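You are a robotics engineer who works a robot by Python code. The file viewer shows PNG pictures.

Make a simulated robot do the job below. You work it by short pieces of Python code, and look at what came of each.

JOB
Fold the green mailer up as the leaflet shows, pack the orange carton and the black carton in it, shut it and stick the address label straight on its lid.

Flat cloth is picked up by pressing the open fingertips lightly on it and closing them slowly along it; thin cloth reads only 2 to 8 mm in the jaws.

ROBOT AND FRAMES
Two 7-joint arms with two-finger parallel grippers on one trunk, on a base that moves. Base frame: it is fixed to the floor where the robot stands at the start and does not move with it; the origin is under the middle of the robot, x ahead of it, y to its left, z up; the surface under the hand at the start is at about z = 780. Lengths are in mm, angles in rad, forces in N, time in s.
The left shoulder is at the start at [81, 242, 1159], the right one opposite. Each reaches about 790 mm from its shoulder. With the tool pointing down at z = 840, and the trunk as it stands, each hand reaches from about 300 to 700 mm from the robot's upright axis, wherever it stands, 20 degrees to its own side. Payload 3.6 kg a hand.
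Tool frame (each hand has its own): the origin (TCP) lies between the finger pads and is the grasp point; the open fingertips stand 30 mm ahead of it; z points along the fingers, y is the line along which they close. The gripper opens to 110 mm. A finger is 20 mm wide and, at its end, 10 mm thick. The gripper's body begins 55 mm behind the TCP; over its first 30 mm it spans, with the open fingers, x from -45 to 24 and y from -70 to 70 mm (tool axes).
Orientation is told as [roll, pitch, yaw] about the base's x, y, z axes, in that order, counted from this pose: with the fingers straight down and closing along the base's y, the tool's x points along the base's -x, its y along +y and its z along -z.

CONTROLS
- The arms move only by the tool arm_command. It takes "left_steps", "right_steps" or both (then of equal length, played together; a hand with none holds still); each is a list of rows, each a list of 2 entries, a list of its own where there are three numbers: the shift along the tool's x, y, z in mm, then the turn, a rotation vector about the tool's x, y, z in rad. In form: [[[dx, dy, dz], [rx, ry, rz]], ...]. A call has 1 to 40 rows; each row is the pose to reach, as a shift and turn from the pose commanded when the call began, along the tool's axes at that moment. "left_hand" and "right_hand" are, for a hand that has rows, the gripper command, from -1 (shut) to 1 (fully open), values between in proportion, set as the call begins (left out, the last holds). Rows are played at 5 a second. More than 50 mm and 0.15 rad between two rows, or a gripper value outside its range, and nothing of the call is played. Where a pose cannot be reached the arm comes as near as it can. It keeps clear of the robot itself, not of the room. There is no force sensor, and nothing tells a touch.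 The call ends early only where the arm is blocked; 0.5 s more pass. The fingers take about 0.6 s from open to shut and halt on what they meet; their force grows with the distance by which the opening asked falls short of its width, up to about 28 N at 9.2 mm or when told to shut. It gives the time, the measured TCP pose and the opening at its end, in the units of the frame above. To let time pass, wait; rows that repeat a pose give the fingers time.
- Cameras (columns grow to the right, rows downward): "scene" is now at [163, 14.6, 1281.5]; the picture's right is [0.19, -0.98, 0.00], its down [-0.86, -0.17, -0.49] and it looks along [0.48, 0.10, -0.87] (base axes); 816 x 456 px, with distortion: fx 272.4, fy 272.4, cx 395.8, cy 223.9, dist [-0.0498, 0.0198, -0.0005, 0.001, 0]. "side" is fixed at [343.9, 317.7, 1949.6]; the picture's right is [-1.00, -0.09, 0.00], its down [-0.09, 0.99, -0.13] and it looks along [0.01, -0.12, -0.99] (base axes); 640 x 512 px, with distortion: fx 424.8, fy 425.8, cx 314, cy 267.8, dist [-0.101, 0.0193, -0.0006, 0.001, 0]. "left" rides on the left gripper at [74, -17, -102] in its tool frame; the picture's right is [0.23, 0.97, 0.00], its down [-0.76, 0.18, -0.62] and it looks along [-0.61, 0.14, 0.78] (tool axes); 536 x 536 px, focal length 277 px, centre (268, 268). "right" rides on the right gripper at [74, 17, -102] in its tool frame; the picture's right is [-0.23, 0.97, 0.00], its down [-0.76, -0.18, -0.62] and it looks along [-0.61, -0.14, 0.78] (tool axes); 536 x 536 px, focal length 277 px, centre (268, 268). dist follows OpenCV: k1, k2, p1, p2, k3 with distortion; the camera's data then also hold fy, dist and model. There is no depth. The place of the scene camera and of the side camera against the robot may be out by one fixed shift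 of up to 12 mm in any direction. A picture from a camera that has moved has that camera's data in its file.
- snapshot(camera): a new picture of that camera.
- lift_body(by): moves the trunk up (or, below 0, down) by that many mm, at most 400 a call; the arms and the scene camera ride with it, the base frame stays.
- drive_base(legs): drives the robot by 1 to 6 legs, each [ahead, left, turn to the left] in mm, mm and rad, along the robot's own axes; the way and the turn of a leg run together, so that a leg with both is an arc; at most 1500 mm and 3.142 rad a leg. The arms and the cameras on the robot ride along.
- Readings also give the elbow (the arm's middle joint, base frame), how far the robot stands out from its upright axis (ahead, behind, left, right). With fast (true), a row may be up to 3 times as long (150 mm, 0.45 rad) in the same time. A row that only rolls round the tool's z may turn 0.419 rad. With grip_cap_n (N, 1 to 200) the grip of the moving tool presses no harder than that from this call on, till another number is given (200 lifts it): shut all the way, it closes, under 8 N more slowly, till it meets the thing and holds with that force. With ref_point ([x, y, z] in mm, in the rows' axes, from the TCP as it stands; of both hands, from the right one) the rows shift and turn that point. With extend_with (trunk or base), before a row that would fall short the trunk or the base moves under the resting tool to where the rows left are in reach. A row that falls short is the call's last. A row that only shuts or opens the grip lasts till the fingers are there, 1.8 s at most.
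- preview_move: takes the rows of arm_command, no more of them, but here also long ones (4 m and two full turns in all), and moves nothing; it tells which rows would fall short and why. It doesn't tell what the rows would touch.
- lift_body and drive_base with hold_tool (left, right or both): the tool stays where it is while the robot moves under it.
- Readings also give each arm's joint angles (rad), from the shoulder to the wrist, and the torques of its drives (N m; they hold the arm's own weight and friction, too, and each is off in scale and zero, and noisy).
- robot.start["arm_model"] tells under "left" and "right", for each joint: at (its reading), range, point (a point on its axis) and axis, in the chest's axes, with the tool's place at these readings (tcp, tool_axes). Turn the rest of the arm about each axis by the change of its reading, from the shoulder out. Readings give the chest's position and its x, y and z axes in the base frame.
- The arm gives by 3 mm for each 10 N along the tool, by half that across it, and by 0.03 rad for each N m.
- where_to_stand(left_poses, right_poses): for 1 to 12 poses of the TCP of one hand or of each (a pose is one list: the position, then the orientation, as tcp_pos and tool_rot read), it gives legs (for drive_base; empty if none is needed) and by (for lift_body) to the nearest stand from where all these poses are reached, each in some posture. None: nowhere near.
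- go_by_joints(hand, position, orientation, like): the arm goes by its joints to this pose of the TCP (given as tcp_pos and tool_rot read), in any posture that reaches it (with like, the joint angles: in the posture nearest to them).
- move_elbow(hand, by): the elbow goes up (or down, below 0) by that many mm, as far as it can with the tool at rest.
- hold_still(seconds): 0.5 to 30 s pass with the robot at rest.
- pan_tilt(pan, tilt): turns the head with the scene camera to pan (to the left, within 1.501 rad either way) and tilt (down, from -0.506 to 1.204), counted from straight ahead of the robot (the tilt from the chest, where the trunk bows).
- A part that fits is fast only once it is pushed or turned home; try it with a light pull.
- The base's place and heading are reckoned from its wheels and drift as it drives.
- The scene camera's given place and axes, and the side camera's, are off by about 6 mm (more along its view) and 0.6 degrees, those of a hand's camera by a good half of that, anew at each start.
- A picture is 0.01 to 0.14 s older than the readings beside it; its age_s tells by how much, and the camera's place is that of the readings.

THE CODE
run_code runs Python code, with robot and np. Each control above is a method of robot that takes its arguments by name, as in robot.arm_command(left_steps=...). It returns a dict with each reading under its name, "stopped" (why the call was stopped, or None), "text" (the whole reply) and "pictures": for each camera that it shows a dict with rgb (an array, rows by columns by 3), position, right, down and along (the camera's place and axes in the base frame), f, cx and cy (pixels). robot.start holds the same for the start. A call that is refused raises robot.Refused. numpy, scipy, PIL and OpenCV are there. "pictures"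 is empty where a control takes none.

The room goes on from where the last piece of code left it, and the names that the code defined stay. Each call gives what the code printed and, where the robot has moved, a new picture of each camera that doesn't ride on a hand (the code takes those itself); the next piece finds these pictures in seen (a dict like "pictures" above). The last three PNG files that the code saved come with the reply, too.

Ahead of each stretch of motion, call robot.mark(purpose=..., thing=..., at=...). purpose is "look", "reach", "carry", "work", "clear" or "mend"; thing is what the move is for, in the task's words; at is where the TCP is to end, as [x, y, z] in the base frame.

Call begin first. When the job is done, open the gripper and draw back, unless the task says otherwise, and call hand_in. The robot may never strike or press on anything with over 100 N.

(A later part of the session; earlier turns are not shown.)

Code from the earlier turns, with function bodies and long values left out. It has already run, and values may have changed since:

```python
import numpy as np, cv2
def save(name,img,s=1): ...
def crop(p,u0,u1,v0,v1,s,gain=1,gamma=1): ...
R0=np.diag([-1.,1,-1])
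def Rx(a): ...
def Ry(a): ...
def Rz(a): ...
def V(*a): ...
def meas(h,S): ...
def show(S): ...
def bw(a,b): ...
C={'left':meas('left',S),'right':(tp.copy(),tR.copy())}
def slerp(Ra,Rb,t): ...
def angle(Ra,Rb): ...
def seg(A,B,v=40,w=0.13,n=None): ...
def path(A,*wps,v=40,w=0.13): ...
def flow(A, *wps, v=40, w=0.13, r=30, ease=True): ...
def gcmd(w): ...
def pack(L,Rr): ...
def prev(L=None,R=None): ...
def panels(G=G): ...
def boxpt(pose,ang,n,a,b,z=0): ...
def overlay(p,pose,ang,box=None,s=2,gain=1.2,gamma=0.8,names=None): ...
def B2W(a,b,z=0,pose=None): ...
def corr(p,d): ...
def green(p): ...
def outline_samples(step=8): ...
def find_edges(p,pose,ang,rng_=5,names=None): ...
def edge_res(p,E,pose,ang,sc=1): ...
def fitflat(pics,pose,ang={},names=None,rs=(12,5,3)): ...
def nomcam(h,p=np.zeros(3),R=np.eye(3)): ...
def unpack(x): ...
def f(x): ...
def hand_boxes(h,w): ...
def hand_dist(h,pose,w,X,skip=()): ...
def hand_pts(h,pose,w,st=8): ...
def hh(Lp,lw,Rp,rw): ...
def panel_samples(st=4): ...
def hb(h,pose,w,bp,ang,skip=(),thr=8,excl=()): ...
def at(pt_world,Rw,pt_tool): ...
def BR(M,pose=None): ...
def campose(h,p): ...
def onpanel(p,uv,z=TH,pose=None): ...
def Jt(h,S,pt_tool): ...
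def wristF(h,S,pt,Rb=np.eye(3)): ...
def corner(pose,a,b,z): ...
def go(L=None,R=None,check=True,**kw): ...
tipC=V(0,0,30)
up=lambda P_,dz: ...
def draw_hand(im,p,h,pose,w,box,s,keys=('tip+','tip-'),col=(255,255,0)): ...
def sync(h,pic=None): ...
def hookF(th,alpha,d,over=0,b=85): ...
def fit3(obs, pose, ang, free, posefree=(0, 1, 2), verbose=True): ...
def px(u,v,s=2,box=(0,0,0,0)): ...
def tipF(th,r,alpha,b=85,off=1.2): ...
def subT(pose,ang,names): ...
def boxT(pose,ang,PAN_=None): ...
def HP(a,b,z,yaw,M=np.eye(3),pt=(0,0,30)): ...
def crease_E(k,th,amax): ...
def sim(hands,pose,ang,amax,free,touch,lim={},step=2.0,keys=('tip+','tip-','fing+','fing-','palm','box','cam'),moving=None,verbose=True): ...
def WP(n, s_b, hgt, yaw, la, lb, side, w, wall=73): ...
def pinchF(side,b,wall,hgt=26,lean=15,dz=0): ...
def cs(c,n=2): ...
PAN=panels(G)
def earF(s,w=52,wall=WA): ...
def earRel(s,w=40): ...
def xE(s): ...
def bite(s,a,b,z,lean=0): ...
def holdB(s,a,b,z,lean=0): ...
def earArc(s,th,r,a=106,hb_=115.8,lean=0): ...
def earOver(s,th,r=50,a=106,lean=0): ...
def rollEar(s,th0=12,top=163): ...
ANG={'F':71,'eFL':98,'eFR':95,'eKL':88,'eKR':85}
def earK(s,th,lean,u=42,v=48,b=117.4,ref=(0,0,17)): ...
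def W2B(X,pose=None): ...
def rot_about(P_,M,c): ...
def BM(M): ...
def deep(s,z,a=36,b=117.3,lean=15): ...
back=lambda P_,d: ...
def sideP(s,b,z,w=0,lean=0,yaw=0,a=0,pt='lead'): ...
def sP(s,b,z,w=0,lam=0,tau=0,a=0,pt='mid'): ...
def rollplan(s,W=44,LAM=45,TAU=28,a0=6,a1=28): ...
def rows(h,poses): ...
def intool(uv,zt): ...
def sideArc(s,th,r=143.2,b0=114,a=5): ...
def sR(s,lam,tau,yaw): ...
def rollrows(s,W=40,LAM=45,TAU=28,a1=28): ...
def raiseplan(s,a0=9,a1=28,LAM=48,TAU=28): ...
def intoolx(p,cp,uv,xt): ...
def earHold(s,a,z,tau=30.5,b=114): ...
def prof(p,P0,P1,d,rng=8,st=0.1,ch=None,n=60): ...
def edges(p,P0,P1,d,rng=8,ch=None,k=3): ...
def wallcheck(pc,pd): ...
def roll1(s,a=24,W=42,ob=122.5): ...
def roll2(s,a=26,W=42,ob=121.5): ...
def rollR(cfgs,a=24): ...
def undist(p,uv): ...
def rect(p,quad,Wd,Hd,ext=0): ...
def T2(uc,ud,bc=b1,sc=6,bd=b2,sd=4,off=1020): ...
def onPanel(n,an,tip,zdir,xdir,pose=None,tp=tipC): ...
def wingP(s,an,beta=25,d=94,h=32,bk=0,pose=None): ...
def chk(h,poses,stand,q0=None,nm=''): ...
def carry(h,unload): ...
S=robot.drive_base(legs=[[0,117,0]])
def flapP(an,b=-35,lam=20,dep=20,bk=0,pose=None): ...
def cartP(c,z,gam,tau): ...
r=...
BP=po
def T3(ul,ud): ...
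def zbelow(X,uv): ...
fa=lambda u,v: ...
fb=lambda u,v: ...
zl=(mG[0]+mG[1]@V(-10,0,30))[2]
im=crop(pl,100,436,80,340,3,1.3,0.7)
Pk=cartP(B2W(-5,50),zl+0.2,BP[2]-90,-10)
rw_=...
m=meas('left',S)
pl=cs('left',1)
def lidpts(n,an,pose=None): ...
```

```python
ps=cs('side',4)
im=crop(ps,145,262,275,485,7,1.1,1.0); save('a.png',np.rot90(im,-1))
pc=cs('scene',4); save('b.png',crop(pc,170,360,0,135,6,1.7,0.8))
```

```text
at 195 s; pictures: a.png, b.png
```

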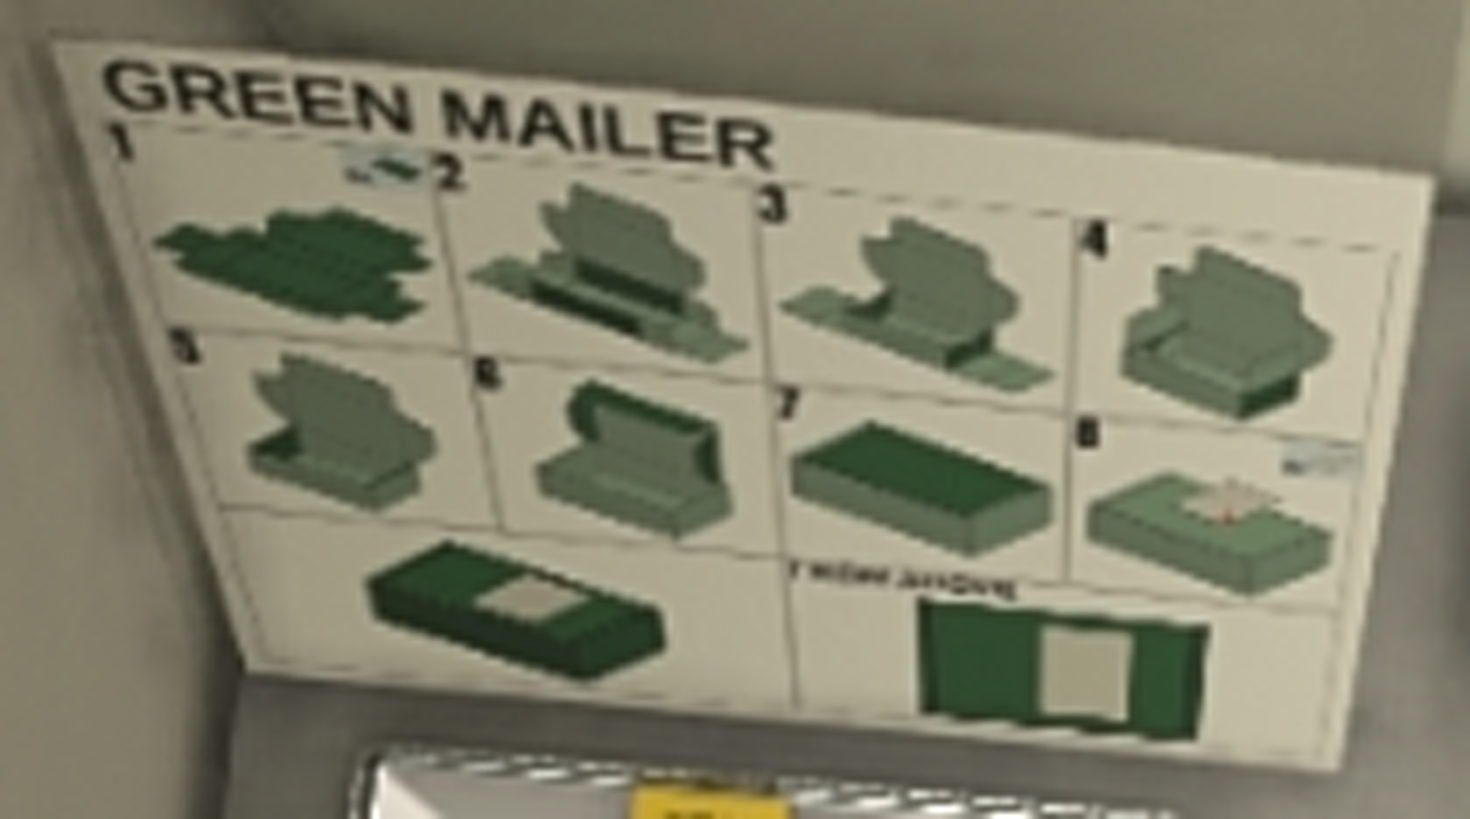

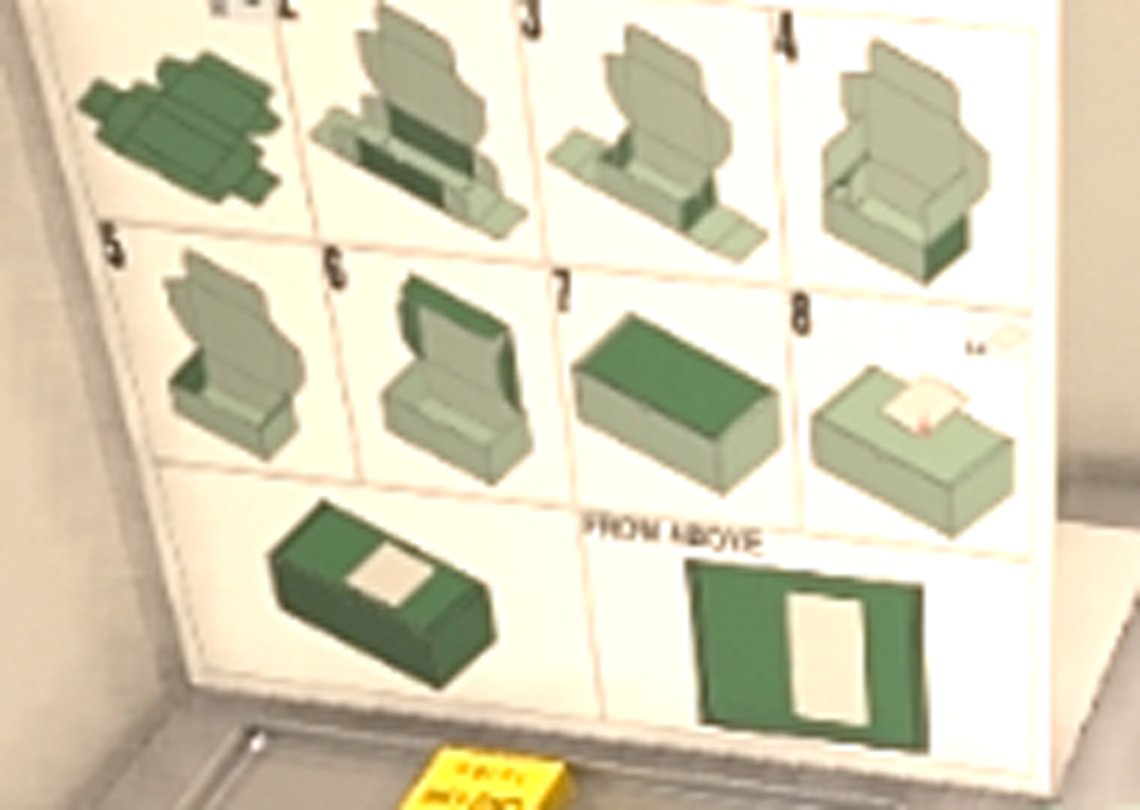

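```python
stand=(-166.7,5.2)
def minz(h,P_,w=3):
    o=1e9
    for k,b in hand_boxes(h,w).items():
        c=np.array([[x,y,z] for x in b[0] for y in b[1] for z in b[2]])@P_[1].T+P_[0]
        o=min(o,c[:,2].min())
    return o
for beta,d,h in [(35,94,36),(35,100,40),(28,100,40),(42,100,36),(30,90,44)]:
    print('---',beta,d,h)
    for s,hn in ((1,'left'),(-1,'right')):
        ans=[dict(ANG,WL=w,WR=w) for w in (0,20,40,60,80,95)]+[dict(ANG,WL=95,WR=95,lid=l) for l in (15,30,45,55)]
        ps_=[wingP(s,an,beta,d,h) for an in ans]
        ex=('WL',) if s>0 else ('WR',)
        print(hn,[ (int(an['WL']),int(an['lid']),hb(hn,P_,3 if i else 24,BP,an,thr=10,excl=ex)) for i,(P_,an) in enumerate(zip(ps_,ans)) if hb(hn,P_,3 if i else 24,BP,an,thr=10,excl=ex)])
        print('  open',hb(hn,ps_[-1],16,BP,ans[-1],thr=10,excl=ex),'minz',round(minz(hn,ps_[-1])-780), 'T40',hb(hn,ps_[-1],3,BP,dict(ans[-1],T=38),thr=10,excl=ex))
        chk(hn,ps_,stand)
```

```text
--- 35 94 36
left []
  open [] minz 12 T40 [('T', 'box', 8.5)]
 left max err 0.0 q [ 0.93  0.47 -1.66  2.01 -0.25 -1.74  2.25] min|j6| 1.74 elbow [111. 362. 945.] wrist [122.  76. 901.]
right []
  open [] minz 12 T40 [('T', 'box', 8.5)]
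 right max err 0.0 q [ 1.05  0.58 -1.89  2.15  0.38 -2.64  2.97] min|j6| 1.32 elbow [ 123. -385.  976.] wrist [  86. -108.  901.]
--- 35 100 40
left []
  open [] minz 12 T40 [('T', 'box', 8.7)]
 left max err 0.0 q [ 0.95  0.48 -1.7   2.03 -0.22 -1.8   2.29] min|j6| 1.8 elbow [115. 363. 950.] wrist [115.  78. 901.]
right []
  open [] minz 12 T40 [('T', 'box', 8.7)]
 right max err 0.0 q [ 1.03  0.57 -1.88  2.17  0.37 -2.66  2.97] min|j6| 1.33 elbow [ 118. -384.  971.] wrist [  79. -106.  901.]
--- 28 100 40
left [(95, 0, [('T', 'box', 9.2)]), (95, 15, [('T', 'box', 9.2)]), (95, 30, [('T', 'box', 9.2)]), (95, 45, [('T', 'box', 9.2)]), (95, 55, [('T', 'box', 9.2)])]
  open [('T', 'box', 9.2)] minz 29 T40 [('T', 'box', -1.9)]
 left max err 0.0 q [ 1.05  0.48 -1.73  2.09  0.01 -1.85  2.3 ] min|j6| 1.85 elbow [134. 365. 970.] wrist [119.  79. 928.]
right [(95, 0, [('T', 'box', 9.2)]), (95, 15, [('T', 'box', 9.2)]), (95, 30, [('T', 'box', 9.2)]), (95, 45, [('T', 'box', 9.2)]), (95, 55, [('T', 'box', 9.2)])]
  open [('T', 'box', 9.2)] minz 29 T40 [('T', 'box', -1.9)]
 right max err 0.0 q [ 1.09  0.59 -1.87  2.24  0.53 -2.65  2.97] min|j6| 1.48 elbow [ 127. -389.  985.] wrist [  82. -109.  928.]
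--- 42 100 36
left []
  open [] minz -1 T40 []
 left max err 0.0 q [ 0.78  0.47 -1.55  1.95 -0.52 -1.64  2.21] min|j6| 1.64 elbow [ 81. 360. 920.] wrist [117.  76. 878.]
right []
  open [] minz -1 T40 []
 right max err 0.0 q [ 0.99  0.56 -1.89  2.09  0.23 -2.66  2.97] min|j6| 1.17 elbow [ 113. -380.  962.] wrist [  81. -105.  878.]
--- 30 90 44
left []
  open [] minz 15 T40 [('T', 'box', 9.4)]
 left max err 0.0 q [ 1.    0.47 -1.71  2.04 -0.09 -1.8   2.29] min|j6| 1.8 elbow [126. 362. 960.] wrist [122.  77. 911.]
right []
  open [] minz 15 T40 [('T', 'box', 9.4)]
 right max err 0.0 q [ 1.08  0.58 -1.9   2.19  0.46 -2.61  2.97] min|j6| 1.42 elbow [ 126. -386.  982.] wrist [  86. -108.  911.]
at 195 s; pictures: none, as the robot has not moved
```

```python
am=robot.start['arm_model']
print([j['range'] for j in am['right']['joints']] if 'joints' in am['right'] else am['right'])
def levelR(yaw,pitch,camleft=True): return Rz(yaw)@Ry(pitch)@Ry(-90)@Rz(-90 if camleft else 90)@R0
print(levelR(0,0).round(2))
beta,d,h=33,95,38
for BP2 in [BP,(350,-50,0),(360,-40,0),(360,-50,-5)]:
    print('=====',np.round(BP2,0))
    qs={}
    for s,hn in ((1,'left'),(-1,'right')):
        ans=[(dict(ANG,WL=w,WR=w),0) for w in (0,20,40,60,80,95)]+[(dict(ANG,WL=95,WR=95,lid=l),l/55) for l in (15,30,45,55)]
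        ps_=[wingP(s,an,beta,d,h,0,tuple(np.array(BP)+t*(np.array(BP2)-np.array(BP)))) for an,t in ans]
        qs[hn]=chk(hn,ps_,stand); last=ps_[-1]
        if s>0: lastL=last
    # back stop options
    for nm,Rs,bb in (('yaw-180 lam15',BR(Rx(-15)@Rz(-179),BP2),25),('yaw0 tau-12',BR(Rx(-15)@Ry(12),BP2),25)):
        St=at(B2W(92,bb,45,BP2),Rs,tipC)
        chk('left',flow(lastL,up(St,150),St),stand,qs['left'],nm); print('   ',hb('left',St,100,BP2,dict(ANG,WL=91,WR=91,lid=48),thr=12))
    Lp=at(B2W(-38,-20,90,BP2),levelR(BP2[2],8),tipC)
    Lg=at(V(547,130.5,853.5),levelR(0,0),tipC)
    chk('left',flow(Lg,up(Lg,50),up(Lp,40),Lp),stand,qs['left'],'label'); print('   ',hb('left',Lg,20,BP2,dict(ANG,WL=91,WR=91,lid=94,T=90),thr=30),hb('left',back(Lg,35),20,BP2,dict(ANG,WL=91,WR=91,lid=94,T=90),thr=30))
```

```text
{'at': [2.20034, 0.44663, -1.68721, 1.94116, -1.72735, 1.8209, -2.25758], 'range': [[-1.15192, 2.96706], [-0.40143, 2.56563], [-2.56563, 2.56563], [0.03491, 2.51327], [-2.86234, 2.86234], [-2.86234, 2.86234], [-3.00197, 3.00197]], 'point': [[19.4, -173.8, 0.2], [19.4, -241.8, 0.2], [87.6, -282.2, 49.9], [258.8, -350.4, 170.6], [294.4, -261.4, 182.6], [318.5, -67.2, 174.0], [327.9, -67.2, 119.8]], 'axis': [[0.0, -1.0, -0.0001], [0.5892, 0.0001, -0.808], [0.7288, -0.4319, 0.5314], [-0.5447, 0.1047, 0.8321], [0.1232, 0.9914, -0.0441], [-0.5744, 0.5488, -0.6073], [0.171, 0.0001, -0.9853]], 'slides': [False, False, False, False, False, False, False], 'tcp': [351.0, -67.2, -13.2], 'tool_axes': [[-0.9853, -0.0003, -0.171], [-0.0003, 1.0, 0.0], [0.171, 0.0001, -0.9853]]}
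[[-0.  0.  1.]
 [ 1.  0.  0.]
 [-0.  1. -0.]]
===== [334. -61. -11.]
 left max err 0.0 q [ 0.97  0.48 -1.69  2.03 -0.17 -1.78  2.27] min|j6| 1.78 elbow [119. 363. 953.] wrist [121.  77. 907.]
 right max err 0.0 q [ 1.06  0.58 -1.89  2.18  0.42 -2.64  2.97] min|j6| 1.37 elbow [ 124. -386.  978.] wrist [  84. -108.  907.]
yaw-180 lam15 left max err 0.0 q [ 1.67 -0.2  -2.13  0.57 -1.24  1.31  0.06] min|j6| 0.1 elbow [ 213.  160. 1123.] wrist [ 440.    2. 1037.]
    [('K', 'fing-', -0.7), ('lid', 'fing-', -0.7), ('WL', 'fing-', 7.3)]
yaw0 tau-12 left max err 25.1 q [ 1.49 -0.32 -1.2   0.19  1.93 -1.76  0.8 ] min|j6| 1.69 elbow [ 194.  120. 1096.] wrist [ 453.    5. 1038.]
    [('K', 'tip-', 1.4), ('lid', 'tip-', 2.8)]
label left max err 0.0 q [ 1.16  0.05 -1.98  1.83  0.26 -2.18  1.  ] min|j6| 1.47 elbow [169. 233. 978.] wrist [ 79. -31. 901.]
    [('F', 'wrist', 22.0), ('lid', 'wrist', 22.2), ('eFL', 'wrist', 14.5), ('OL', 'wrist', 11.9), ('SL', 'wrist', 11.9), ('IL', 'wrist', 18.4), ('WL', 'wrist', 22.2)] [('F', 'wrist', 7.6), ('lid', 'wrist', 16.2), ('T', 'wrist', 22.2), ('eFL', 'wrist', 7.7), ('OL', 'wrist', 5.1), ('SL', 'wrist', 5.3), ('IL', 'wrist', 11.8), ('WL', 'wrist', 17.4)]
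===== [350 -50   0]
 left max err 0.0 q [ 0.95  0.37 -1.68  1.98  0.   -2.11  2.42] min|j6| 1.91 elbow [122. 332. 941.] wrist [114.  44. 907.]
 right max err 0.0 q [ 1.31  0.63 -2.11  2.16  0.21 -2.22  2.85] min|j6| 1.37 elbow [ 151. -402. 1035.] wrist [ 114. -144.  907.]
yaw-180 lam15 left max err 0.0 q [ 1.75 -0.11 -2.25  0.71 -1.1   1.16  0.29] min|j6| 0.09 elbow [ 221.  188. 1142.] wrist [ 442.   32. 1037.]
    [('K', 'fing-', -0.7), ('lid', 'fing-', -0.7), ('WL', 'fing-', 7.3)]
yaw0 tau-12 left max err 16.8 q [ 1.48 -0.27 -1.09  0.19  1.84 -1.75  0.92] min|j6| 1.75 elbow [ 201.  138. 1095.] wrist [ 466.   38. 1036.]
    [('K', 'tip-', 1.4), ('lid', 'tip-', 2.8)]
label left max err 0.0 q [ 1.15 -0.06 -1.94  1.67  0.49 -2.39  1.17] min|j6| 1.51 elbow [165. 200. 978.] wrist [ 94. -70. 901.]
    [('F', 'wrist', 28.3), ('K', 'box', 18.5), ('lid', 'wrist', 16.3), ('eFL', 'wrist', 8.9), ('eKL', 'wrist', 17.3), ('OL', 'wrist', 6.0), ('SL', 'wrist', 6.0), ('IL', 'wrist', 12.4), ('WL', 'wrist', 16.3)] [('F', 'wrist', 11.3), ('K', 'box', 18.5), ('lid', 'wrist', 16.3), ('T', 'wrist', 22.8), ('eFL', 'wrist', 8.6), ('eKL', 'box', 18.4), ('OL', 'wrist', 6.0), ('SL', 'wrist', 6.0), ('IL', 'wrist', 12.4), ('WL', 'wrist', 16.3)]
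===== [360 -40   0]
 left max err 0.0 q [ 0.95  0.4  -1.66  1.97 -0.02 -2.05  2.4 ] min|j6| 1.91 elbow [121. 341. 944.] wrist [124.  54. 907.]
 right max err 0.0 q [ 1.32  0.6  -2.09  2.12  0.23 -2.2   2.84] min|j6| 1.37 elbow [ 157. -392. 1035.] wrist [ 124. -134.  907.]
yaw-180 lam15 left max err 0.0 q [ 1.72 -0.12 -2.24  0.64 -1.1   1.21  0.22] min|j6| 0.01 elbow [ 220.  186. 1134.] wrist [ 452.   42. 1037.]
    [('K', 'fing-', -0.7), ('lid', 'fing-', -0.7), ('WL', 'fing-', 7.3)]
yaw0 tau-12 left max err 21.0 q [ 1.48 -0.25 -1.07  0.19  1.82 -1.74  0.9 ] min|j6| 1.74 elbow [ 203.  144. 1095.] wrist [ 471.   50. 1037.]
    [('K', 'tip-', 1.4), ('lid', 'tip-', 2.8)]
label left max err 0.0 q [ 1.16 -0.02 -1.93  1.69  0.45 -2.34  1.14] min|j6| 1.51 elbow [169. 211. 980.] wrist [104. -60. 901.]
    [('base', 'palm', 29.5), ('F', 'wrist', 14.2), ('K', 'box', 8.4), ('lid', 'wrist', 6.3), ('T', 'wrist', 20.3), ('eFL', 'wrist', -1.4), ('eKL', 'box', 8.4), ('OL', 'wrist', -4.0), ('SL', 'wrist', -4.0), ('IL', 'wrist', 2.4), ('WL', 'wrist', 6.3)] [('base', 'palm', 29.5), ('F', 'wrist', -0.7), ('K', 'box', 13.8), ('lid', 'wrist', 6.3), ('T', 'wrist', 12.3), ('eFL', 'wrist', -1.4), ('eKL', 'box', 8.4), ('OL', 'wrist', -4.0), ('SL', 'wrist', -4.0), ('IL', 'wrist', 2.4), ('WL', 'wrist', 6.6)]
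===== [360 -50  -5]
 left max err 0.0 q [ 0.97  0.43 -1.66  1.97 -0.09 -1.89  2.32] min|j6| 1.89 elbow [123. 350. 951.] wrist [133.  64. 907.]
 right max err 0.0 q [ 1.29  0.57 -2.06  2.13  0.37 -2.39  2.94] min|j6| 1.37 elbow [ 156. -385. 1025.] wrist [ 117. -123.  907.]
yaw-180 lam15 left max err 0.0 q [ 1.63 -0.24 -2.19  0.36 -1.18  1.38  0.  ] min|j6| 0.01 elbow [ 207.  148. 1109.] wrist [ 459.   24. 1037.]
    [('K', 'fing-', -0.7), ('lid', 'fing-', -0.7), ('WL', 'fing-', 7.3)]
yaw0 tau-12 left max err 30.9 q [ 1.48 -0.28 -1.08  0.19  1.81 -1.72  0.84] min|j6| 1.72 elbow [ 200.  135. 1096.] wrist [ 465.   33. 1039.]
    [('K', 'tip-', 1.4), ('lid', 'tip-', 2.8)]
label left max err 0.0 q [ 1.18  0.01 -1.95  1.73  0.36 -2.22  1.07] min|j6| 1.49 elbow [173. 221. 984.] wrist [103. -48. 901.]
    [('F', 'wrist', 11.4), ('K', 'box', 25.7), ('lid', 'wrist', 12.7), ('T', 'wrist', 20.9), ('eFL', 'wrist', 5.0), ('eKL', 'box', 22.5), ('OL', 'wrist', 2.4), ('SL', 'wrist', 2.4), ('IL', 'wrist', 8.9), ('WL', 'wrist', 12.7)] [('F', 'wrist', 2.2), ('lid', 'wrist', 11.6), ('T', 'wrist', 17.5), ('eFL', 'wrist', 2.2), ('eKL', 'box', 19.6), ('OL', 'wrist', -0.2), ('SL', 'wrist', 0.3), ('IL', 'wrist', 6.7), ('WL', 'wrist', 13.3)]
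at 195 s; pictures: none, as the robot has not moved
```

```python
WP=dict(beta=34,d=90,h=50)
BP2=(347,-55,-3)
for s,hn in ((1,'left'),(-1,'right')):
    ex=('WL',) if s>0 else ('WR',)
    seq=[(dict(ANG,WL=w,WR=w),w/96) for w in (0,20,40,60,80,96)]+[(dict(ANG,WL=96,WR=96,lid=l),1) for l in (15,30,42,50)]
    ps_=[]
    for an,t in seq:
        bp=tuple(np.array(BP)+t*(np.array(BP2)-np.array(BP))); P_=wingP(s,an,pose=bp,**WP); ps_.append(P_)
        x=hb(hn,P_,3,bp,an,thr=10,excl=ex)
        if x: print(hn,an['WL'],an['lid'],x)
    print('minz',round(minz(hn,ps_[-1])-780)); chk(hn,ps_,stand)
an=dict(ANG,WL=92,WR=91,lid=50); P_=wingP(1,an,pose=BP2,**WP)
for T_ in (28,60,80,100,110,120,130): print(T_,hb('left',P_,3,BP2,dict(an,T=T_),thr=14,excl=('WL',)),hb('left',P_,12,BP2,dict(an,T=T_),thr=6,excl=('WL',)))
HL=wingP(1,ANG,bk=45,**WP); HR=wingP(-1,ANG,bk=45,**WP)
rel=up(C['left'],-1.8)
pL=[rel,rel]+flow(rel,up(rel,45),cartP(B2W(-18,62),885,BP[2]-90,-5),at(B2W(-5,190,175),slerp(rel[1],HL[1],0.75),tipC),at(B2W(55,200,212),HL[1],tipC),HL,v=42,r=30)
print(len(pL),[ (i,x) for i,x in enumerate([hb('left',P_,58,BP,ANG,thr=14) for P_ in pL]) if x])
pR=flow(C['right'],HR,v=15); print(len(pR),[ (i,x) for i,x in enumerate([hb('right',P_,30,BP,ANG,thr=20) for P_ in pR]) if x]); print(HL[0],HR[0])
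```

```text
minz 21
 left max err 0.0 q [ 1.06  0.37 -1.77  2.01  0.17 -2.14  2.51] min|j6| 1.89 elbow [144. 332. 965.] wrist [117.  47. 919.]
minz 21
 right max err 0.0 q [ 1.18  0.66 -1.93  2.2   0.25 -2.24  2.75] min|j6| 1.33 elbow [ 132. -406. 1009.] wrist [ 108. -132.  919.]
28 [] []
60 [('T', 'box', 5.1)] [('T', 'box', 5.1)]
80 [] []
100 [('T', 'fing-', 5.1)] [('T', 'fing-', 3.3)]
110 [('T', 'fing-', 1.8)] [('T', 'fing-', 0.1)]
120 [('T', 'tip-', 2.4)] [('T', 'tip-', 0.8)]
130 [('T', 'tip-', 2.7)] [('T', 'tip-', 1.1)]
12 [(0, [('base', 'tip-', 0.5)]), (1, [('base', 'tip-', 0.5)])]
8 [(3, [('WR', 'tip+', 15.7)]), (4, [('WR', 'tip+', 12.1)]), (5, [('WR', 'tip+', 11.8)]), (6, [('WR', 'tip+', 16.4)]), (7, [('WR', 'tip-', 19.2)])]
[ 462.87  117.54 1004.38] [ 385.62 -274.81 1004.38]
at 195 s; pictures: none, as the robot has not moved
```

```python
WP=dict(beta=36,d=87,h=51)
an=dict(ANG,WL=92,WR=91,lid=50); P_=wingP(1,an,pose=BP2,**WP)
print([(T_,hb('left',P_,3,BP2,dict(an,T=T_),thr=10,excl=('WL',))) for T_ in (50,60,70,100,110,120)],minz('left',P_)-780)
HL=wingP(1,ANG,bk=42,**WP); HR=wingP(-1,ANG,bk=42,**WP)
rel=up(C['left'],-1.8)
pL=[rel,rel]+flow(rel,up(rel,45),cartP(B2W(-18,62),885,BP[2]-90,-5),at(B2W(-5,190,175),slerp(rel[1],HL[1],0.75),tipC),at(B2W(55,200,208),HL[1],tipC),HL,v=42,r=30)
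pR=flow(C['right'],(0.5*(C['right'][0]+HR[0])+V(0,-12,14),slerp(C['right'][1],HR[1],0.5)),HR,v=14)
pR=[C['right']]*(len(pL)-len(pR))+pR
print([ (i,x) for i,x in enumerate([hb('left',P_,58,BP,ANG,thr=12) for P_ in pL]) if x],[ (i,x) for i,x in enumerate([hb('right',P_,30,BP,ANG,thr=12) for P_ in pR]) if x])
robot.mark(purpose='reach',thing='lid wings of the green mailer',at=wingP(1,ANG,**WP)[0].round(0).tolist())
go(pL,pR,lw=56,rw=30)
pl=cs('left'); pr=cs('right')
save('a.png',np.hstack([overlay(pl,BP,ANG,s=1.5,gain=1.2,gamma=0.8),overlay(pr,BP,ANG,s=1.5,gain=1.2,gamma=0.8)]) if False else np.hstack([overlay(pl,BP,ANG,s=2),overlay(pr,BP,ANG,s=2)]))
```

```text
[(50, []), (60, [('T', 'box', 6.4)]), (70, []), (100, [('T', 'fing-', 8.9)]), (110, [('T', 'fing-', 5.3)]), (120, [('T', 'fing-', 5.1)])] 13.102714146832113
[(0, [('base', 'tip-', 0.5)]), (1, [('base', 'tip-', 0.5)])] []
left cmd [462.61 119.   997.47] err [-1.61  1.4   3.53] rot err [-0.12 -0.11 -0.14] w 56.3 q [ 1.45  0.19 -0.67  0.75  2.2  -2.28 -0.46] tq [20.84  0.61  2.23  6.12  0.35  0.49  0.04]
right cmd [ 384.83 -276.06  997.47] err [-1.73 -1.34 -1.07] rot err [ 0.   -0.18 -0.19] w 30.4 q [ 1.45  1.   -1.17  1.49  2.44 -1.65 -0.42] tq [14.45  1.24  7.38  0.08  0.59  0.27  0.01]
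at 198 s; pictures: scene, side
```

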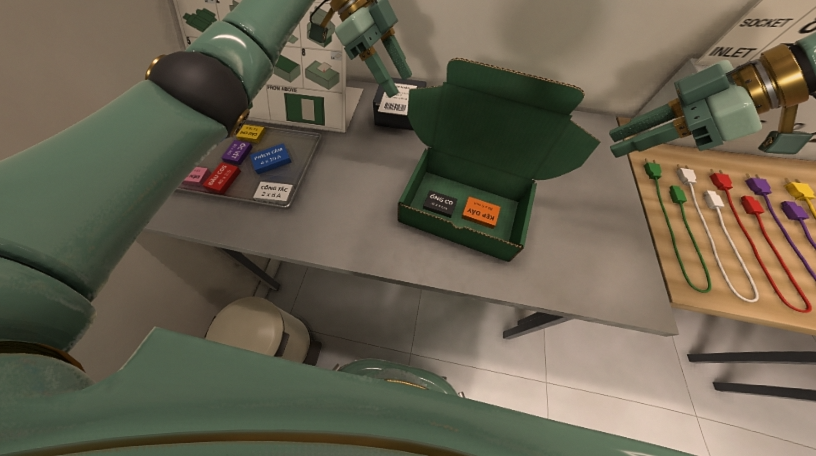

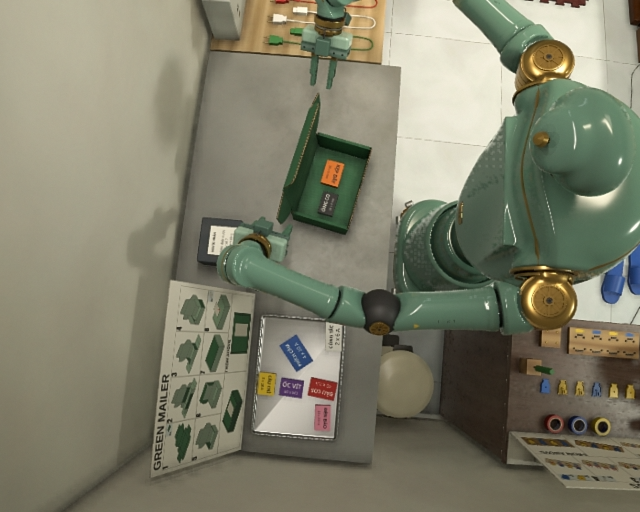

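```python
nm=['lid','WL','WR','T','K','SL','SR','F']
save('a.png',overlay(pl,BP,ANG,(0,536,0,400),s=2,names=nm)); save('b.png',overlay(pr,BP,ANG,(0,536,0,400),s=2,names=nm))
ps=cs('side'); save('c.png',overlay(ps,BP,ANG,(260,390,80,250),s=6,names=nm))
```

```text
at 198 s; pictures: a.png, b.png, c.png
```

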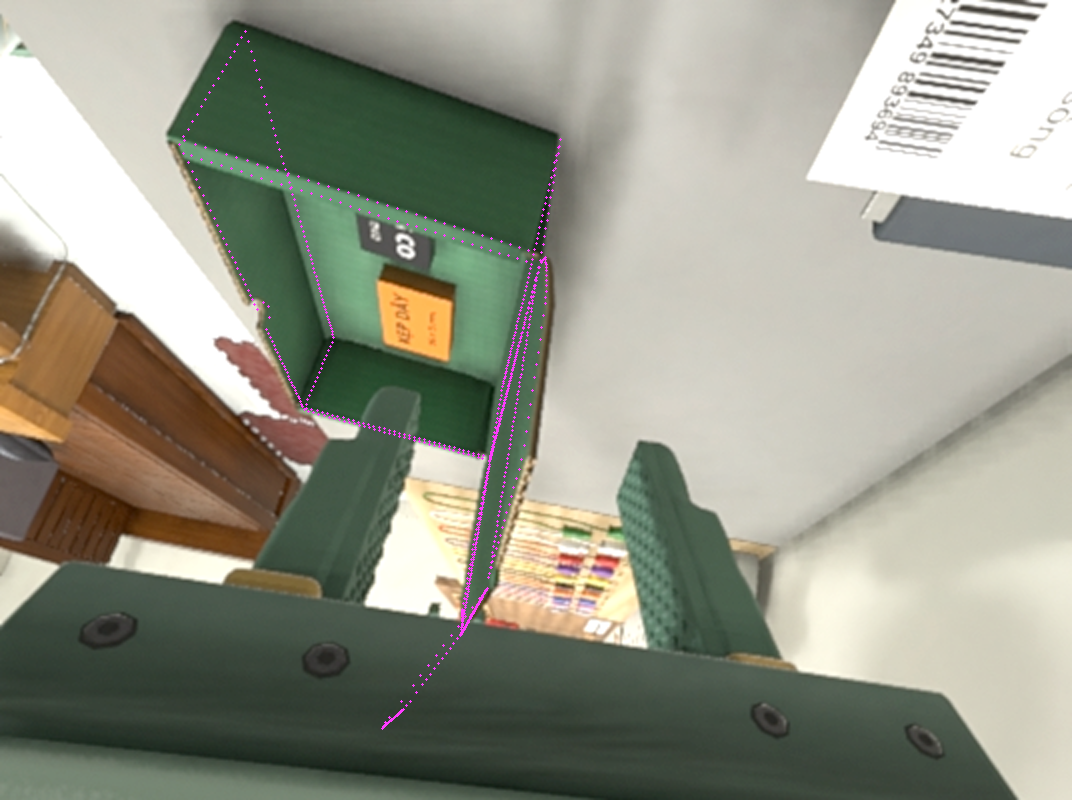

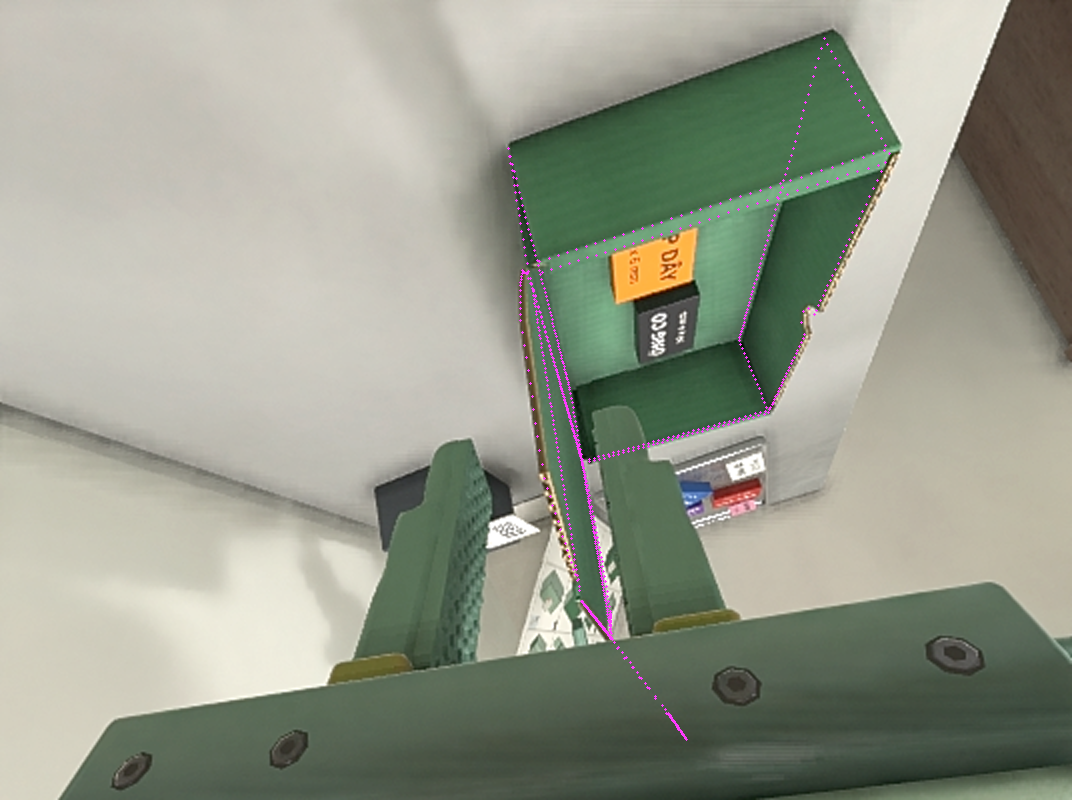

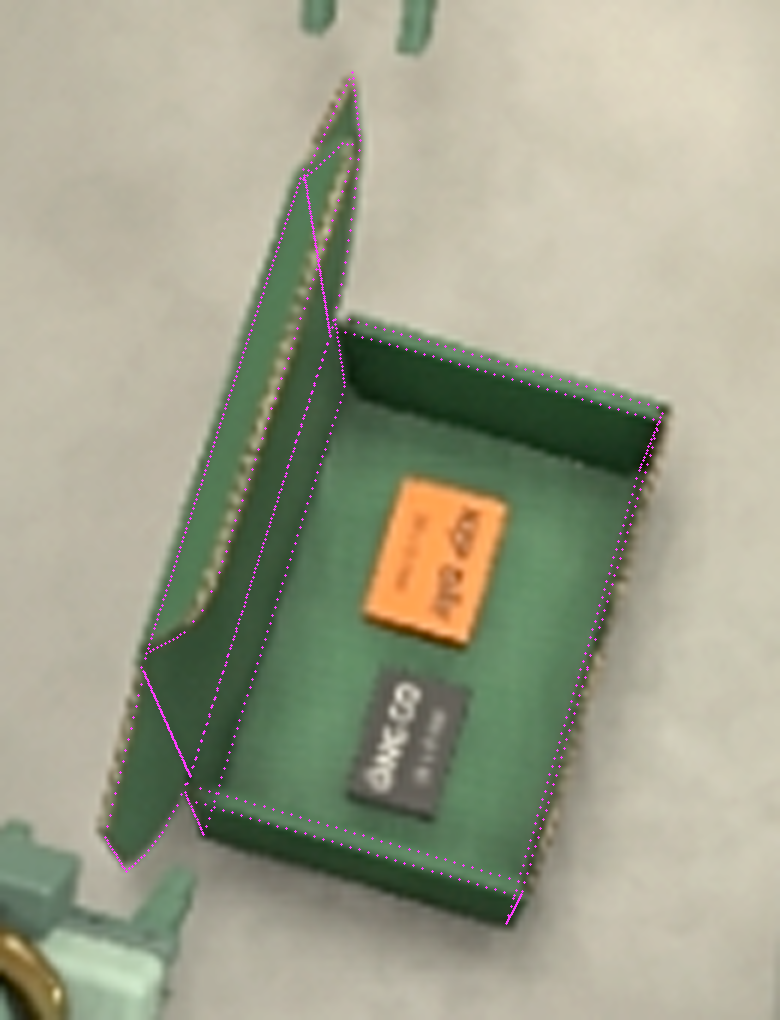

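```python
GL=wingP(1,ANG,**WP); GR=wingP(-1,ANG,**WP)
GLc=(GL[0]+V(1.2,-1,-2.2),GL[1]); GRc=(GR[0]+V(1.2,0.8,0.5),GR[1])
go(flow(C['left'],GLc,v=20),flow(C['right'],GRc,v=20),lw=24,rw=24)
for h_,G_ in (('left',GL),('right',GR)):
    m=meas(h_,S); print(h_,(G_[1].T@(m[0]-G_[0])).round(1))
pl=cs('left'); pr=cs('right')
save('a.png',overlay(pl,BP,ANG,(130,410,100,340),s=4,names=nm)); save('b.png',overlay(pr,BP,ANG,(130,410,100,340),s=4,names=nm))
```

```text
left cmd [456.46  94.29 961.4 ] err [ 0.04 -0.19  3.3 ] rot err [-0.05 -0.03 -0.26] w 36.2 q [ 1.38  0.16 -0.67  0.78  2.1  -2.18 -0.51] tq [20.12  0.47  2.38  6.91  0.4   0.47 -0.01]
right cmd [ 388.21 -250.53  964.1 ] err [-2.11 -1.77 -0.2 ] rot err [ 0.02 -0.14 -0.16] w 24.4 q [ 1.39  0.95 -1.18  1.5   2.35 -1.56 -0.44] tq [14.43  2.39  7.64  1.07  0.45  0.36  0.06]
left [-1.5  1.4 -0.4]
right [ 0.8  0.7 -0.9]
at 199 s; pictures: scene, side, a.png, b.png
```

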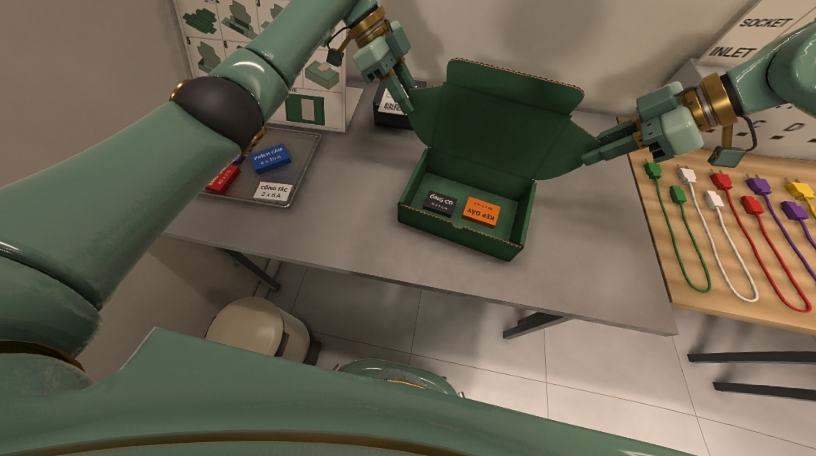

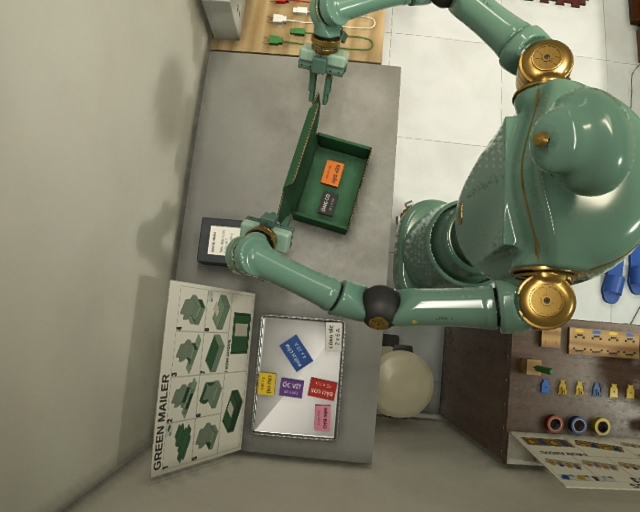

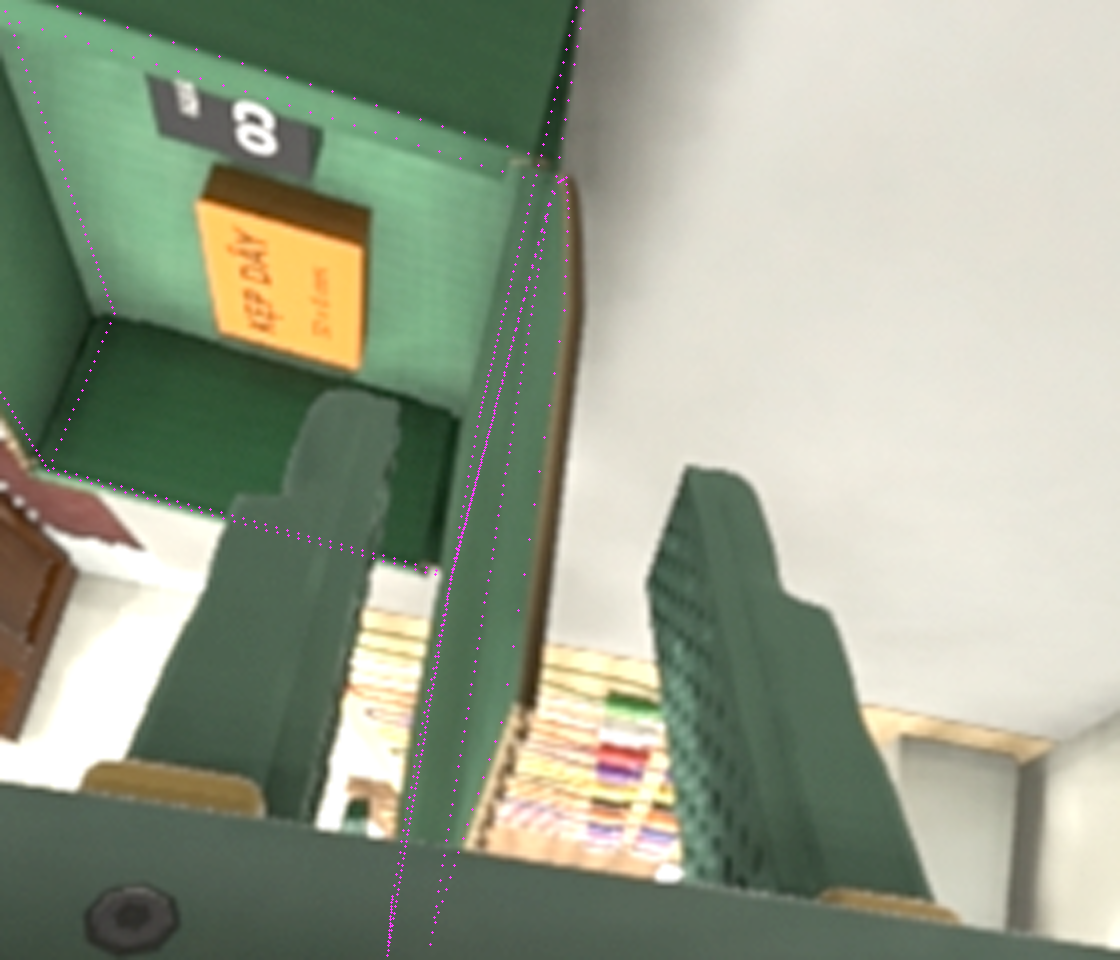

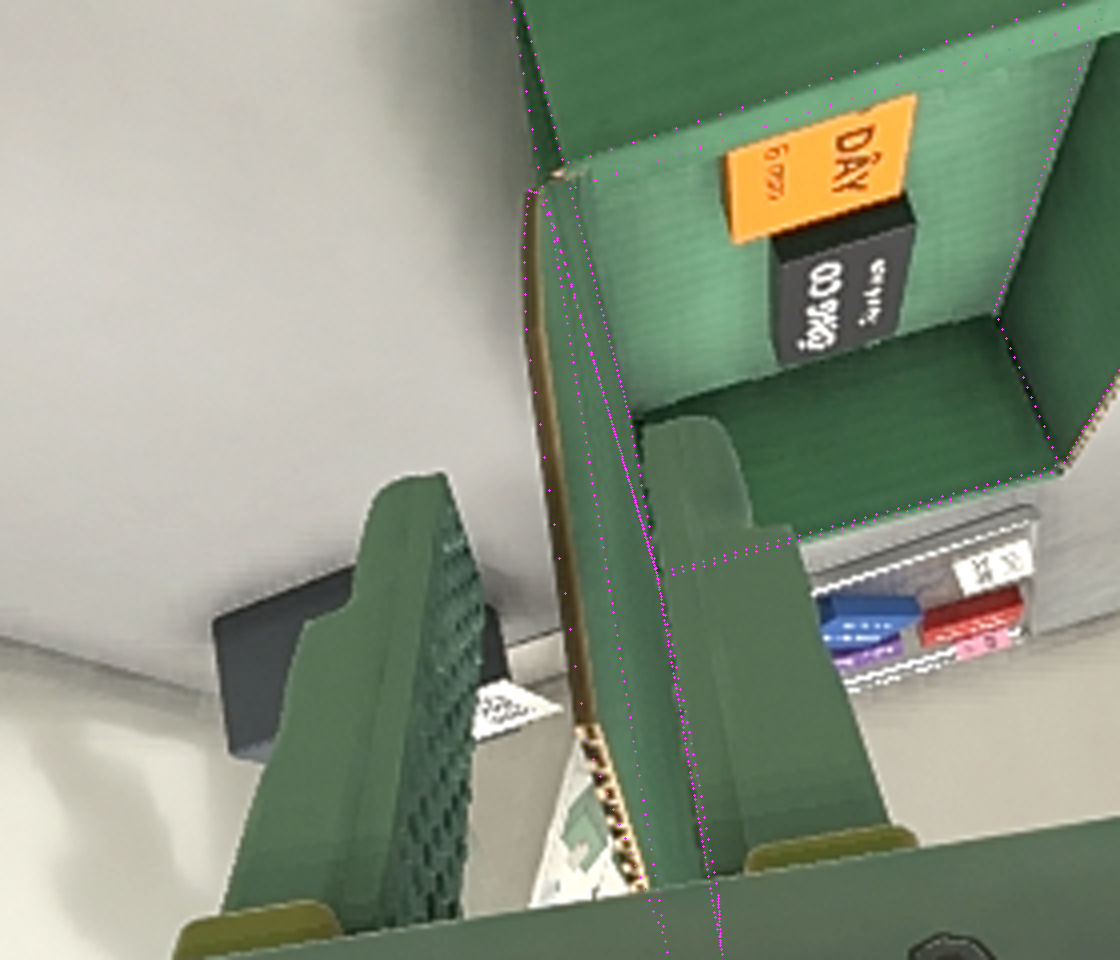

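```python
go([C['left']],[C['right']],lw=0,rw=0,grip_cap_n=200)
print(S['left_width'],S['right_width'])
for h_,G_ in (('left',GL),('right',GR)):
    m=meas(h_,S); print(h_,(G_[1].T@(m[0]-G_[0])).round(1), (m[0]-G_[0]).round(1))
def bpl(t): return tuple(np.array(BP)+t*(np.array(BP2)-np.array(BP)))
ws=[3,8,14,21,28,35,42,49,56,63,70,77,84,90,94,96]
pL=[wingP(1,dict(ANG,WL=w,WR=w),pose=bpl(w/96),**WP) for w in ws]; pR=[wingP(-1,dict(ANG,WL=w,WR=w),pose=bpl(w/96),**WP) for w in ws]
ls=[4,11,18,25,32,39,45,49,50]
tL=[wingP(1,dict(ANG,WL=96,WR=96,lid=l),pose=BP2,**WP) for l in ls]; tR=[wingP(-1,dict(ANG,WL=96,WR=96,lid=l),pose=BP2,**WP) for l in ls]
k,_=pack(pL+tL,pR+tR); print(robot.preview_move(**k)['text'][:600])
print(max(angle(a[1],b[1]) for a,b in zip(pR[:-1],pR[1:])),max(angle(a[1],b[1]) for a,b in zip(pL[:-1],pL[1:])))
```

```text
left cmd [456.46  94.29 961.4 ] err [-1.06 -1.19  3.1 ] rot err [-0.06 -0.07  0.17] w 2.2 q [ 1.38  0.16 -0.67  0.78  2.1  -2.17 -0.51] tq [21.02  0.29  2.32  6.72  0.46  0.36  0.05]
right cmd [ 388.21 -250.53  964.1 ] err [-2.21 -1.37 -0.4 ] rot err [ 0.02 -0.14 -0.22] w 2.5 q [ 1.39  0.95 -1.18  1.5   2.35 -1.56 -0.44] tq [15.11  1.58  7.54  0.35  0.51  0.3  -0.01]
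2.2 2.5
left [-2.3  0.5  0.5] [ 0.1 -2.2  0.9]
right [ 0.6  0.9 -0.5] [-1.  -0.6  0.1]
every row is in reach
0.11184866846209877 0.13250273125085557
at 200 s; pictures: scene, side
```

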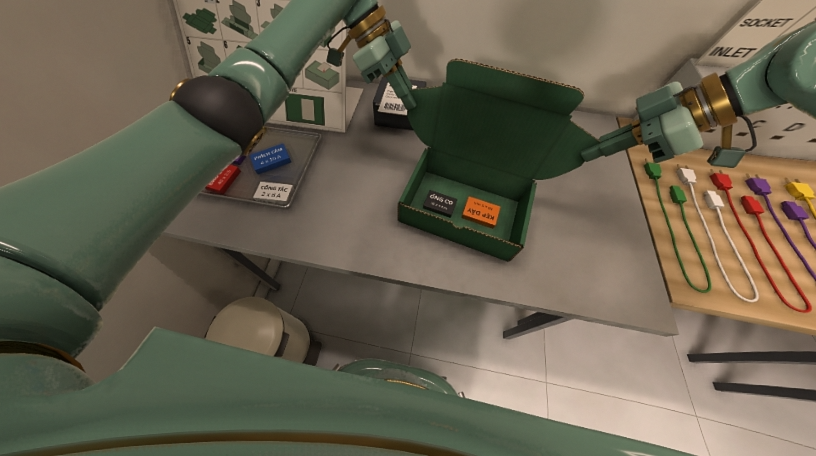

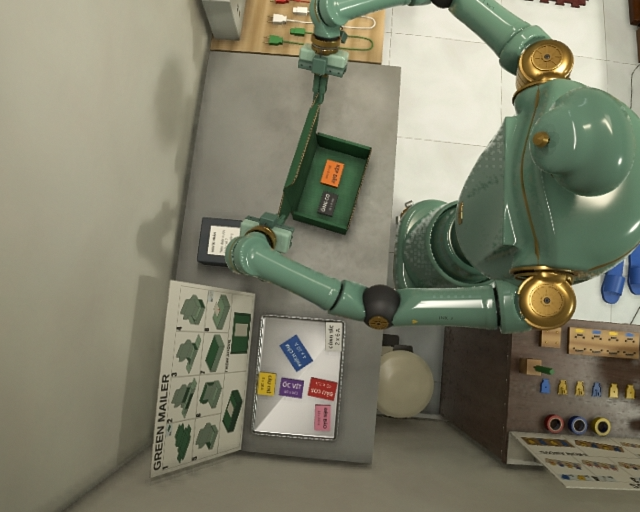

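```python
offT={h_:G_[1].T@(meas(h_,S)[0]-G_[0]) for h_,G_ in (('left',GL),('right',GR))}
for h_ in offT: offT[h_][1]=0
errW={'left':V(-1,-0.3,2.2),'right':V(-1.7,-0.8,-0.5)}
def wcmd(h_,an,bp,bk=0):
    P_=wingP(1 if h_=='left' else -1,an,pose=bp,bk=bk,**WP); return (P_[0]+P_[1]@offT[h_]-errW[h_],P_[1])
pL=[wcmd('left',dict(ANG,WL=w,WR=w),bpl(w/96)) for w in ws]; pR=[wcmd('right',dict(ANG,WL=w,WR=w),bpl(w/96)) for w in ws]
robot.mark(purpose='work',thing='fold the lid wings of the green mailer in',at=pL[-1][0].round(0).tolist())
go(pL,pR)
BPold=BP; BP=BP2; ANG=dict(ANG,WL=96,WR=96)
pl=cs('left'); pr=cs('right'); ps=cs('side'); pc=cs('scene')
nm=['lid','WL','WR','T','K','SL','SR','F']
save('a.png',overlay(pl,BP,ANG,(0,536,0,400),s=2,names=nm)); save('b.png',overlay(pr,BP,ANG,(0,536,0,400),s=2,names=nm))
save('c.png',overlay(pc,BP,ANG,(360,620,30,280),s=4,names=nm,gain=1.6))
```

```text
left cmd [376.38  45.   967.46] err [-2.18  0.4   1.94] rot err [-0.07 -0.17 -0.34] w 2.3 q [ 1.22  0.23 -1.06  1.81  1.44 -2.37  2.07] tq [14.72  0.57  4.25  3.48 -0.3  -0.49  0.08]
right cmd [ 363.6  -155.87  969.48] err [-1.8  -1.73 -0.68] rot err [-0.04 -0.1   0.14] w 2.5 q [ 1.61  0.69 -1.51  2.04  1.52 -1.9   2.1 ] tq [13.61  0.93  7.2  -0.06 -0.8  -0.58  0.09]
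at 204 s; pictures: scene, side, a.png, b.png, c.png
```

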